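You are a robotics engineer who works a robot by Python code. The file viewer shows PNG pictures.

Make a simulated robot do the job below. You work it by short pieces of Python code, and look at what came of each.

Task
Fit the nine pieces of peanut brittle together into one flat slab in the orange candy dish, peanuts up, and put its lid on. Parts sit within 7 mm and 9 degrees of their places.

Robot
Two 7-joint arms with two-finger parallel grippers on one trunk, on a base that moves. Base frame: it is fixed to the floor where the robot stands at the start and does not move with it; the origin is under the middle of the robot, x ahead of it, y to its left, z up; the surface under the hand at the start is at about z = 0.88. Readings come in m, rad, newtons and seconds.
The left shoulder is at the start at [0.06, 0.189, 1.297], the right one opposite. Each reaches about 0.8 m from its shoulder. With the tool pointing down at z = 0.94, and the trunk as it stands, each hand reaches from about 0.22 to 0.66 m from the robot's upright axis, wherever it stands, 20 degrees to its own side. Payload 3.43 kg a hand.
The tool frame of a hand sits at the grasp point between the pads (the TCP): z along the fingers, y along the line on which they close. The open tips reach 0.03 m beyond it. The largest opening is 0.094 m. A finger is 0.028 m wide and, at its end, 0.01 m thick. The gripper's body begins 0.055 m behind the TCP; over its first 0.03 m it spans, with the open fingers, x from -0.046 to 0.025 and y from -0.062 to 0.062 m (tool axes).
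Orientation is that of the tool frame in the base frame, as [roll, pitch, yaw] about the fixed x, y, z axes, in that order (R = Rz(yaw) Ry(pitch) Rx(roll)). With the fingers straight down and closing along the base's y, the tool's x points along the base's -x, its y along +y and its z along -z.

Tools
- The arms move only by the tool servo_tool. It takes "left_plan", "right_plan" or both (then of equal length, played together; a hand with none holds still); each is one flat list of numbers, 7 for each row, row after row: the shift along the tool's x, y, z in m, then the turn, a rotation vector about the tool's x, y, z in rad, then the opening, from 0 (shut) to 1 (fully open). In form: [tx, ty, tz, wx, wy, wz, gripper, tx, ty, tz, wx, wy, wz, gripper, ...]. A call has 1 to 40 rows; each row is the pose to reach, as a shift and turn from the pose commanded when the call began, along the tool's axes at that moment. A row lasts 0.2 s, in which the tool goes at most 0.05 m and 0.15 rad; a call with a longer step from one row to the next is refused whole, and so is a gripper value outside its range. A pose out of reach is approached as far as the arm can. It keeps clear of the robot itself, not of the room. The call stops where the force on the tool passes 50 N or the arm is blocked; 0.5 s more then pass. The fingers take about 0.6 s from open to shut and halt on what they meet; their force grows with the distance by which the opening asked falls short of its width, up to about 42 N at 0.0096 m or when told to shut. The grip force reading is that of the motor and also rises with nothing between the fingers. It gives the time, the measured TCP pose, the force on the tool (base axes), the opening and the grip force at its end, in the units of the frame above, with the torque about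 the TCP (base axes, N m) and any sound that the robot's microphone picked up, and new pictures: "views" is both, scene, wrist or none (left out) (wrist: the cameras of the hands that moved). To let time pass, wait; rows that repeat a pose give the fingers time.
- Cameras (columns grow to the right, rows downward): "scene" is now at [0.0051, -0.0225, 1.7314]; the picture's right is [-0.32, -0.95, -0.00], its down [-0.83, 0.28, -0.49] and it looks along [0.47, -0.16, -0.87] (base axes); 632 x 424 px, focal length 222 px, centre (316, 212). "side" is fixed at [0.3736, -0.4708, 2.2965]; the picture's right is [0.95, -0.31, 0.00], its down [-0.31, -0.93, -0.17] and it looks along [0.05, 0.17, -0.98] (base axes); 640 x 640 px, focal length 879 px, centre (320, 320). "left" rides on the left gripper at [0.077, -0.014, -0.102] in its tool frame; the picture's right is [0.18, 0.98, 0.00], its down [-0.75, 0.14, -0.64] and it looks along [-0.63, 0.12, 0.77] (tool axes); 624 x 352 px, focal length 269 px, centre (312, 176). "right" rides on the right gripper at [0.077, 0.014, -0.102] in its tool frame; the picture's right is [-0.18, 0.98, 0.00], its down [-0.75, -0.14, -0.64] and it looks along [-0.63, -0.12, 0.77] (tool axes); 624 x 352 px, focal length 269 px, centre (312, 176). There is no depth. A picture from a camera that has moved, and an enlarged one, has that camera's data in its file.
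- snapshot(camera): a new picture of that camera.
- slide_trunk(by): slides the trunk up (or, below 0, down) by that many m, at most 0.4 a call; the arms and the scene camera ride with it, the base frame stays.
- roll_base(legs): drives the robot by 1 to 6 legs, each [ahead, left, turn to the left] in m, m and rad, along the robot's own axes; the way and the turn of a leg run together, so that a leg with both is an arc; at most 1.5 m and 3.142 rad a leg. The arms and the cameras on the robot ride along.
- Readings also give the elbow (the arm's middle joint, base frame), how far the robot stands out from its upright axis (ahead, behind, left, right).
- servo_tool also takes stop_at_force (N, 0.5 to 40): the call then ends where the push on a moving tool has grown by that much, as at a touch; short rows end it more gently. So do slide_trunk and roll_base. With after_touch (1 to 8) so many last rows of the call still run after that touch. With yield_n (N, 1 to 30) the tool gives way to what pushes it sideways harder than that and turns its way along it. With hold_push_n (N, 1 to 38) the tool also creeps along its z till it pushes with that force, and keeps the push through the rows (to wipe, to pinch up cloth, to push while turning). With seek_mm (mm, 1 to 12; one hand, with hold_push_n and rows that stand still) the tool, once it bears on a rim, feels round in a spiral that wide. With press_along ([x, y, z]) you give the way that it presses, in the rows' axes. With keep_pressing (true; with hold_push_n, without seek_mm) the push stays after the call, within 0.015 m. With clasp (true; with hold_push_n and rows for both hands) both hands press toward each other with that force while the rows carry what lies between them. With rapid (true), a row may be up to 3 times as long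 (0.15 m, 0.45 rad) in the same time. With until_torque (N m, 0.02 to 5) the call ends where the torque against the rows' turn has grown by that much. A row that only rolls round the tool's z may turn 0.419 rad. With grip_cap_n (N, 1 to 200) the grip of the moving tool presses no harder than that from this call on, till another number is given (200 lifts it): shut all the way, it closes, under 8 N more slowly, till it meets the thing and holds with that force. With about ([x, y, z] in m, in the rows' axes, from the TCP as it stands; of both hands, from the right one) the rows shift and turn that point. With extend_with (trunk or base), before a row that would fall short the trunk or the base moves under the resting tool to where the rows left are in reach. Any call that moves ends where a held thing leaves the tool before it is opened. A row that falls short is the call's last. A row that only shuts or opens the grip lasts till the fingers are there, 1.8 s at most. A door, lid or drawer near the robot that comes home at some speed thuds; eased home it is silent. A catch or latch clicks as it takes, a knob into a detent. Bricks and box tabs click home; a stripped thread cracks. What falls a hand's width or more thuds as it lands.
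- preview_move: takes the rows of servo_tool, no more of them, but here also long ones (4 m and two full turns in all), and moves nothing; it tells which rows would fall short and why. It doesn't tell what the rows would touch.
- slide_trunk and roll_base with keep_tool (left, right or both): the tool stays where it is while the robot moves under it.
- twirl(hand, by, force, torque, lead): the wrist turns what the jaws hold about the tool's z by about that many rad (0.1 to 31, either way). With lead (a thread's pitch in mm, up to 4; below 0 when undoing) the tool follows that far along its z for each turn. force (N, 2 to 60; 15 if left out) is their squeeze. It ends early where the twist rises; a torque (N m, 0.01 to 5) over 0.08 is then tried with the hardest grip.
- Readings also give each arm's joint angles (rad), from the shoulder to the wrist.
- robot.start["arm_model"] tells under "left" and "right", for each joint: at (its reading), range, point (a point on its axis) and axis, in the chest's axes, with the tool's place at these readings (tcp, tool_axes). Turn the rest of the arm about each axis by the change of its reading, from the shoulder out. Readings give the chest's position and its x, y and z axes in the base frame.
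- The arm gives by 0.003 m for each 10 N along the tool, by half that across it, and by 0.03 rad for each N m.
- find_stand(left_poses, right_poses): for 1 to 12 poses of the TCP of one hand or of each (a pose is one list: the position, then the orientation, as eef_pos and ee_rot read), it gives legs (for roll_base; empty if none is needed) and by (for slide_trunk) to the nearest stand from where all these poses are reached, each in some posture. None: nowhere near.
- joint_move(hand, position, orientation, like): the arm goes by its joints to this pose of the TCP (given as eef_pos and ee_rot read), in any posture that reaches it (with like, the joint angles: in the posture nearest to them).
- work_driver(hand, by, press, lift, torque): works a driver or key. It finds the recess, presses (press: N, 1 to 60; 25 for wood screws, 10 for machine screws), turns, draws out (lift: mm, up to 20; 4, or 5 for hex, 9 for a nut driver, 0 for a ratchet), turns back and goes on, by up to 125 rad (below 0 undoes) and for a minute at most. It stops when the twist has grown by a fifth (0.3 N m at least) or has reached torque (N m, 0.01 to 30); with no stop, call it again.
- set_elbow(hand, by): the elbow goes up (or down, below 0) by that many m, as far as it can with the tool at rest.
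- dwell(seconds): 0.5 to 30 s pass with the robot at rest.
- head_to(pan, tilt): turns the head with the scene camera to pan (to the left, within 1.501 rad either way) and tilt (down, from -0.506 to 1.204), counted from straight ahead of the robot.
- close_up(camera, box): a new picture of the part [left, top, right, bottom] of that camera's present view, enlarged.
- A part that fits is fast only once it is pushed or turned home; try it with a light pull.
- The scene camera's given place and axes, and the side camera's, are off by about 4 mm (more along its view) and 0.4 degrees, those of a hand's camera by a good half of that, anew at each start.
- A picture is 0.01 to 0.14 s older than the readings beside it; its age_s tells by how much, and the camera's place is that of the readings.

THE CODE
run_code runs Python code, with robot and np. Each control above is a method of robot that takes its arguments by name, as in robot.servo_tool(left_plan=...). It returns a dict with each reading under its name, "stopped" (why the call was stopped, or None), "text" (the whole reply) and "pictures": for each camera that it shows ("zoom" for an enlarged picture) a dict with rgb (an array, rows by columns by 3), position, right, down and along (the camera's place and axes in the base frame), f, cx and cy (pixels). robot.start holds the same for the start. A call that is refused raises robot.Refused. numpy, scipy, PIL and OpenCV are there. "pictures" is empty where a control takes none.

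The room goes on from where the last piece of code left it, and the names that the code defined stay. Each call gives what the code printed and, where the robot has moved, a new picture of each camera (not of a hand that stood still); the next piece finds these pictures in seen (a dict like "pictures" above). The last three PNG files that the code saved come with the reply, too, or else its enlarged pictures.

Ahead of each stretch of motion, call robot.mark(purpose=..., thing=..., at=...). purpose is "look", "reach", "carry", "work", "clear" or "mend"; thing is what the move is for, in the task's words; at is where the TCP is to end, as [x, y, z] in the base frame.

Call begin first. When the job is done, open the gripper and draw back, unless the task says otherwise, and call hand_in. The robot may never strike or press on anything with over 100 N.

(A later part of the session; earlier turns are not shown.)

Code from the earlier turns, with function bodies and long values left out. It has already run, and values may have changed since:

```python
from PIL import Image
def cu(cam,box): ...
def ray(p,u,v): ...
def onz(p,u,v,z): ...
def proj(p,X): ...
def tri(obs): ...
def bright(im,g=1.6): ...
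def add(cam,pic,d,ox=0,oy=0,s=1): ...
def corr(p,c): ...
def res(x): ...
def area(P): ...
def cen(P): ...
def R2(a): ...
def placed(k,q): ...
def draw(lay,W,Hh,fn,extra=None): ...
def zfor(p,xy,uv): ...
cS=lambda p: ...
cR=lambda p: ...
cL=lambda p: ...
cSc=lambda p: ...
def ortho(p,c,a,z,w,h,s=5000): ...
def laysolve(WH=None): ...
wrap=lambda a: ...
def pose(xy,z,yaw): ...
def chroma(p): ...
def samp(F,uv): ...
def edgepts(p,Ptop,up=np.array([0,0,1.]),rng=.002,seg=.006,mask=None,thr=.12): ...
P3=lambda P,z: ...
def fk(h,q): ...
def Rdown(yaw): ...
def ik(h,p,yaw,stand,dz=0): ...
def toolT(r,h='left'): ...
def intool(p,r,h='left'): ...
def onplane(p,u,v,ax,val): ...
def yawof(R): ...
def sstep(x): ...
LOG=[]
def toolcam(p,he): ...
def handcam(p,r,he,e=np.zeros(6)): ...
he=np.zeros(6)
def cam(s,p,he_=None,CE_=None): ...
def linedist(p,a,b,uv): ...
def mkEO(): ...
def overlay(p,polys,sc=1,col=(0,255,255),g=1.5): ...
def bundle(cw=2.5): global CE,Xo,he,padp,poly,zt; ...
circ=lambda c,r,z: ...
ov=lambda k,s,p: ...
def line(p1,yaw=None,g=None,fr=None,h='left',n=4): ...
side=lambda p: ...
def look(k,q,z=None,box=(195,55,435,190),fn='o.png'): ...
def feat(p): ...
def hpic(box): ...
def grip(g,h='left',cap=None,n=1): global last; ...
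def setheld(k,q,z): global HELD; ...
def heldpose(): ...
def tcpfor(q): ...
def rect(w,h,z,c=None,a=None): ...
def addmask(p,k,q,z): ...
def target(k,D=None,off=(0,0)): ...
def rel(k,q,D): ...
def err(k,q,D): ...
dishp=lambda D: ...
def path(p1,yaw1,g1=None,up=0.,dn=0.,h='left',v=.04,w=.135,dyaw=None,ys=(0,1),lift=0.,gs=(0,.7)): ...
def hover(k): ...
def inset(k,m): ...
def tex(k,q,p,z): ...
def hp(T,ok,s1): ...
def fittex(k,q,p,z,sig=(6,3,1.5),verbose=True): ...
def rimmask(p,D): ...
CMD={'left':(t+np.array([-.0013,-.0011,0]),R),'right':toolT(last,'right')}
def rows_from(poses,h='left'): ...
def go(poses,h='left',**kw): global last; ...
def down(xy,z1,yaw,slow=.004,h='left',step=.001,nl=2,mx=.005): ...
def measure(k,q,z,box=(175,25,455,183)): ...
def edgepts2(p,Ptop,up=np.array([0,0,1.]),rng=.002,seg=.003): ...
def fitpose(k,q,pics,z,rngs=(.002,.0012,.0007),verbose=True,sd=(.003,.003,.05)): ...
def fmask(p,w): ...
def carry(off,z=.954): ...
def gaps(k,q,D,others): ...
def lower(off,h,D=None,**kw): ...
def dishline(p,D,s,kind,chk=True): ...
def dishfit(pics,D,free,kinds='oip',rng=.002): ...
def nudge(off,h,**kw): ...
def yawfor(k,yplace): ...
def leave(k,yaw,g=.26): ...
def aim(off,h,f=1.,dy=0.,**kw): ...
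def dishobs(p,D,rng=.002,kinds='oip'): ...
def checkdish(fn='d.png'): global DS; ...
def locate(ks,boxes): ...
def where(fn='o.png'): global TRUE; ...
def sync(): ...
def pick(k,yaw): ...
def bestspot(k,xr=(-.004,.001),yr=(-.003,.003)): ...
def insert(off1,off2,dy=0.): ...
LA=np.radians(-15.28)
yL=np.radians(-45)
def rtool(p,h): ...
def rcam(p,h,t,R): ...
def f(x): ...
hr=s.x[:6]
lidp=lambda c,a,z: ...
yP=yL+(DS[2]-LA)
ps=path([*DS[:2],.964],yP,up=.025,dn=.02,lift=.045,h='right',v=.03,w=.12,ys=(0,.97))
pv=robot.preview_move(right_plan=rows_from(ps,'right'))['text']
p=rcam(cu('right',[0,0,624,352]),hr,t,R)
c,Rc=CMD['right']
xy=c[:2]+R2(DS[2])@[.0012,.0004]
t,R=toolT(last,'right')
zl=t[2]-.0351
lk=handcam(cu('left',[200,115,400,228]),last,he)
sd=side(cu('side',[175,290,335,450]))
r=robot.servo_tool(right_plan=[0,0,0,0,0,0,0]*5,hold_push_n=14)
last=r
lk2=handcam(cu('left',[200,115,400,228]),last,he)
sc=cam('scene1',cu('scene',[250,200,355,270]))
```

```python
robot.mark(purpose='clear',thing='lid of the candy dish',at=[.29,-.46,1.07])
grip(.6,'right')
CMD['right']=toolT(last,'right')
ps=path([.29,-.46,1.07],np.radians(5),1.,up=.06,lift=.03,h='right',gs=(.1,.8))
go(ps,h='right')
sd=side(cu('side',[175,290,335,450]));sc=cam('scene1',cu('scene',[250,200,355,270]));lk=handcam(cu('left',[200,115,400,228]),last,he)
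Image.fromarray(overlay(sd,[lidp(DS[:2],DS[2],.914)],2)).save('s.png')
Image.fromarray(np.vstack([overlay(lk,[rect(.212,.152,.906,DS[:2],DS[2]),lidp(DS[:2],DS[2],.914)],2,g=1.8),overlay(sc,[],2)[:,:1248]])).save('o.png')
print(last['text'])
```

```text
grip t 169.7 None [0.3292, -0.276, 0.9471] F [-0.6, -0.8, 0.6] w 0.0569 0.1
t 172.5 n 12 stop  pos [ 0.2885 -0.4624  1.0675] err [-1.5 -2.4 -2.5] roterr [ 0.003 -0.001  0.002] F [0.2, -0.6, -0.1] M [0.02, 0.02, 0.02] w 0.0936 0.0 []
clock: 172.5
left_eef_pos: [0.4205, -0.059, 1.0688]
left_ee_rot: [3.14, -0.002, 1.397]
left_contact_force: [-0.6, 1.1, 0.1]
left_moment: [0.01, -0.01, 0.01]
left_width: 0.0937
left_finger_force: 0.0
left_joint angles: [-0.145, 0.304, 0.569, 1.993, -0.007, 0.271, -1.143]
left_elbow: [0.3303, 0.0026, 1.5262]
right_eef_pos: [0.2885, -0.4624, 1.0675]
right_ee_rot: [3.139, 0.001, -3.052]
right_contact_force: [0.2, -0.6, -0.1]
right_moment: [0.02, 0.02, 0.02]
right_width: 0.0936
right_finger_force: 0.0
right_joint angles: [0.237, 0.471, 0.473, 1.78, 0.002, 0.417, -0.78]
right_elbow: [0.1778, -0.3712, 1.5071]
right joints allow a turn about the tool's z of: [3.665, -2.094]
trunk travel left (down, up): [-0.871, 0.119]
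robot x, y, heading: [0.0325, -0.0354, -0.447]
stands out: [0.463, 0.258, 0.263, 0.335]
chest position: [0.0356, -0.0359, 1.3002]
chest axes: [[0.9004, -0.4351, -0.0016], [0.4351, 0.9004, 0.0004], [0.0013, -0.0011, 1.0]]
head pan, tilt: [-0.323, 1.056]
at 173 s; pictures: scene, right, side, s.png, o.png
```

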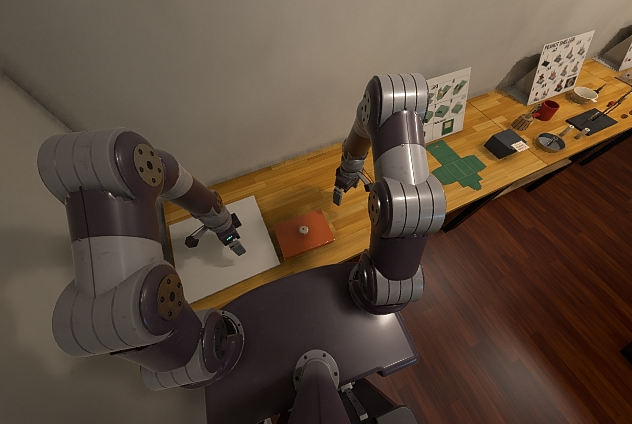

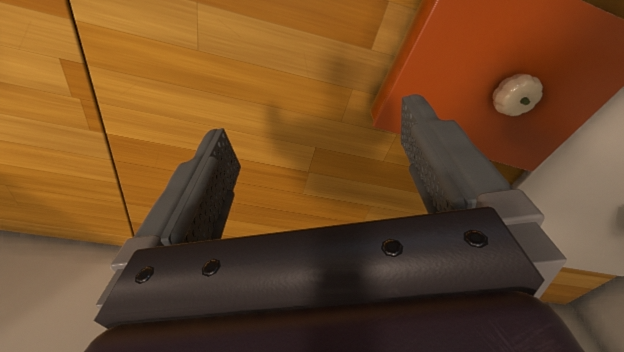

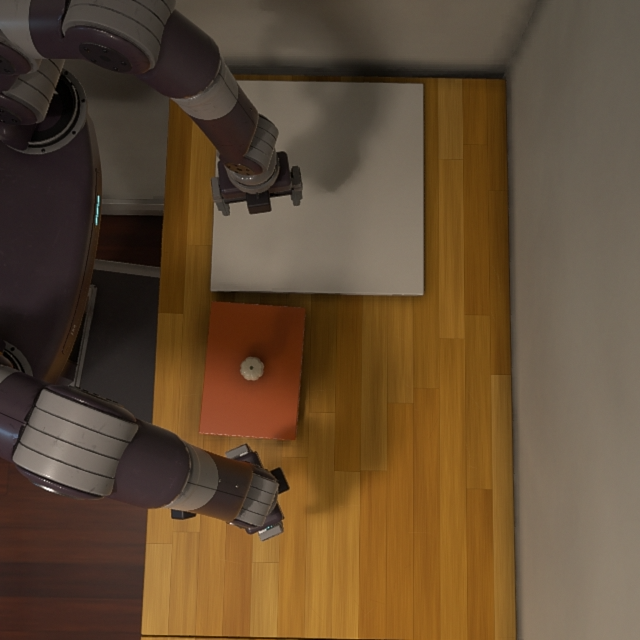

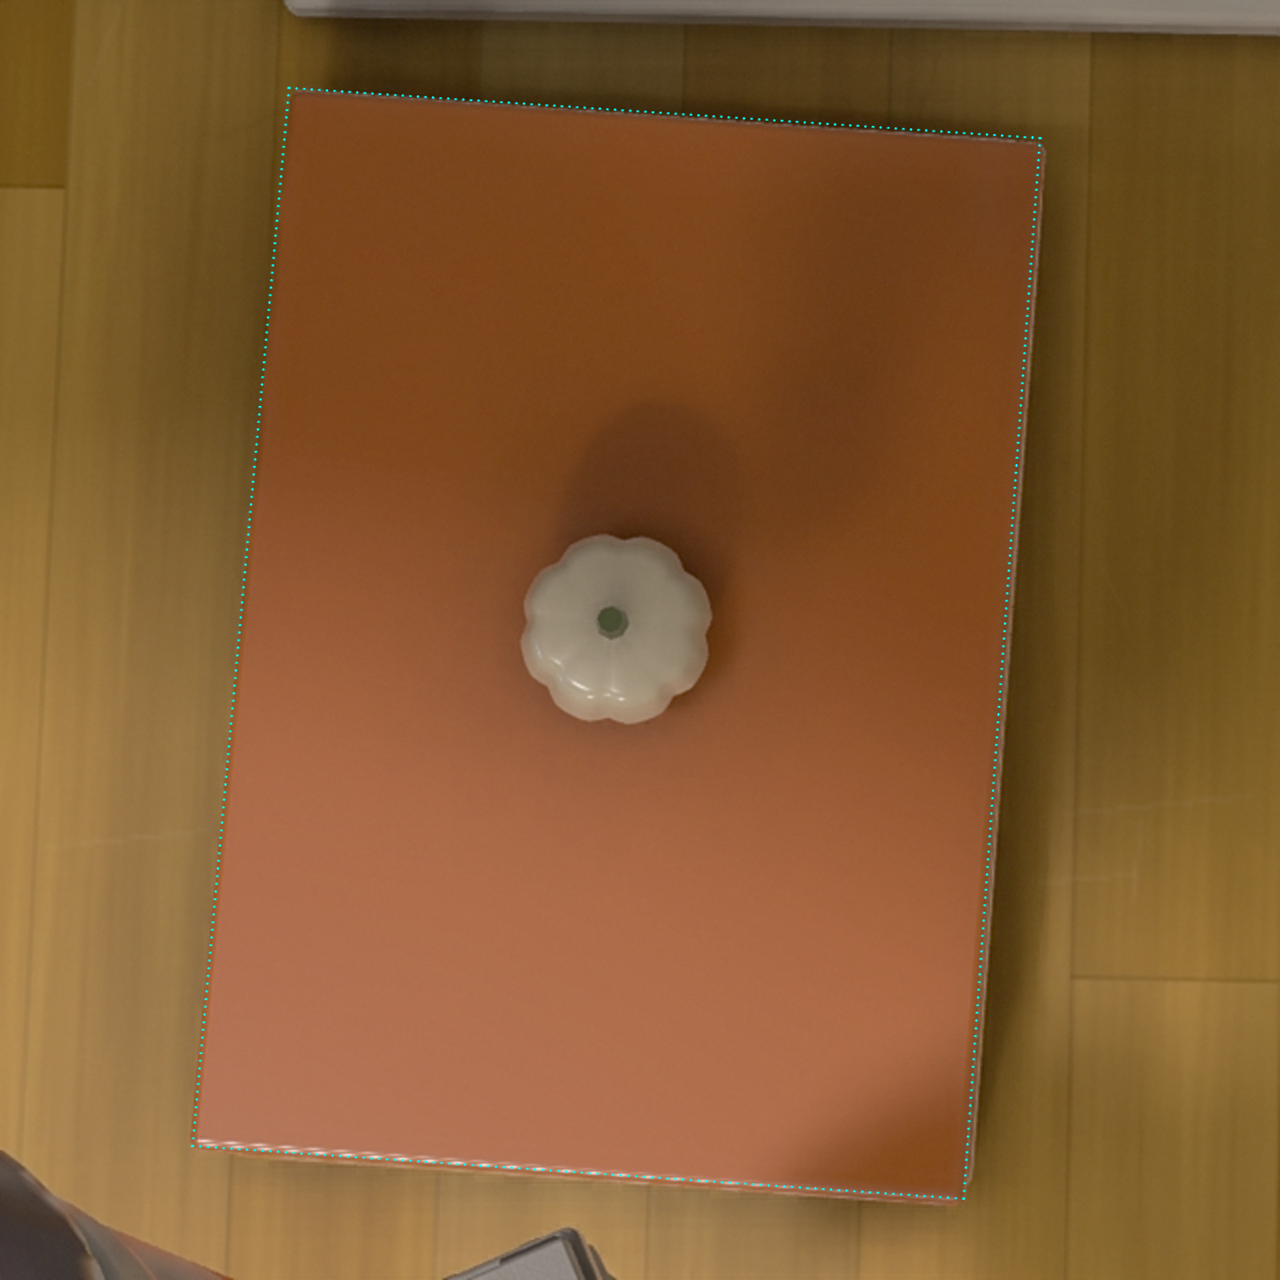

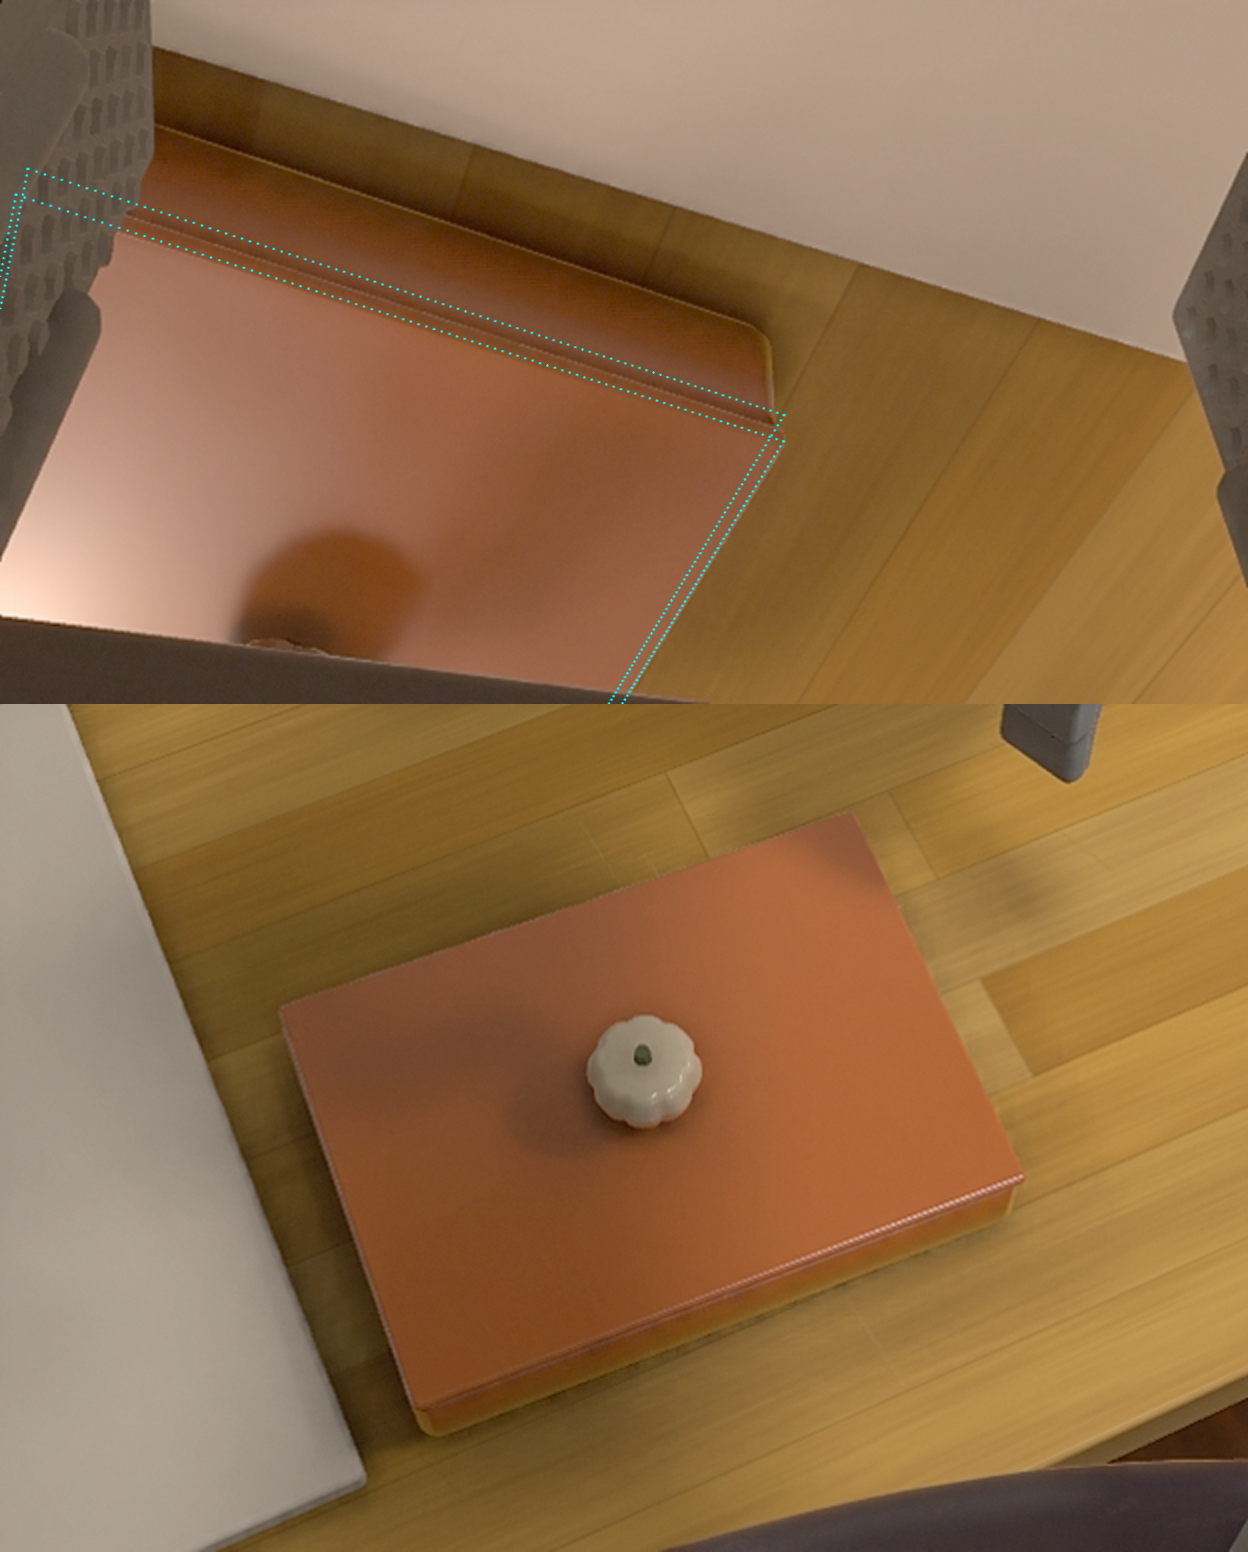

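```python
p=cu('right',[300,0,540,135]);Image.fromarray(overlay(p,[],2,g=1.7)).save('o.png')
```

```text
at 173 s; pictures: o.png
```

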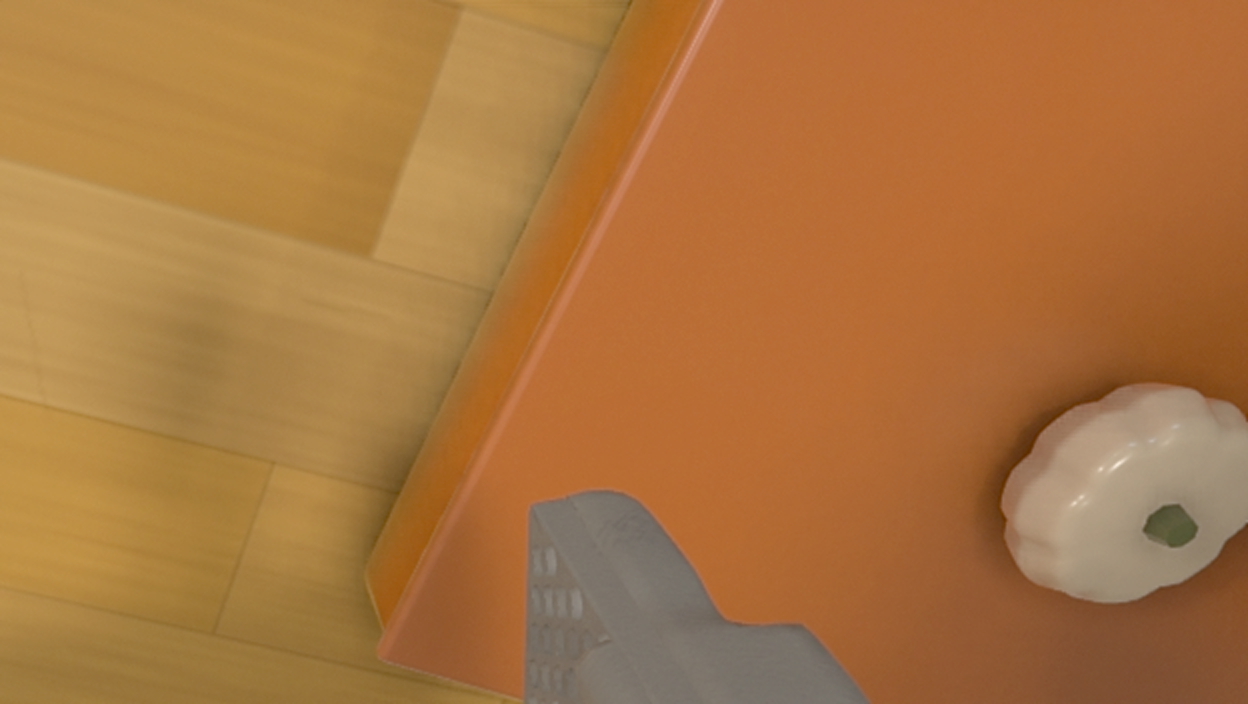

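Request:
hand_in()

```text
Handed in.
```

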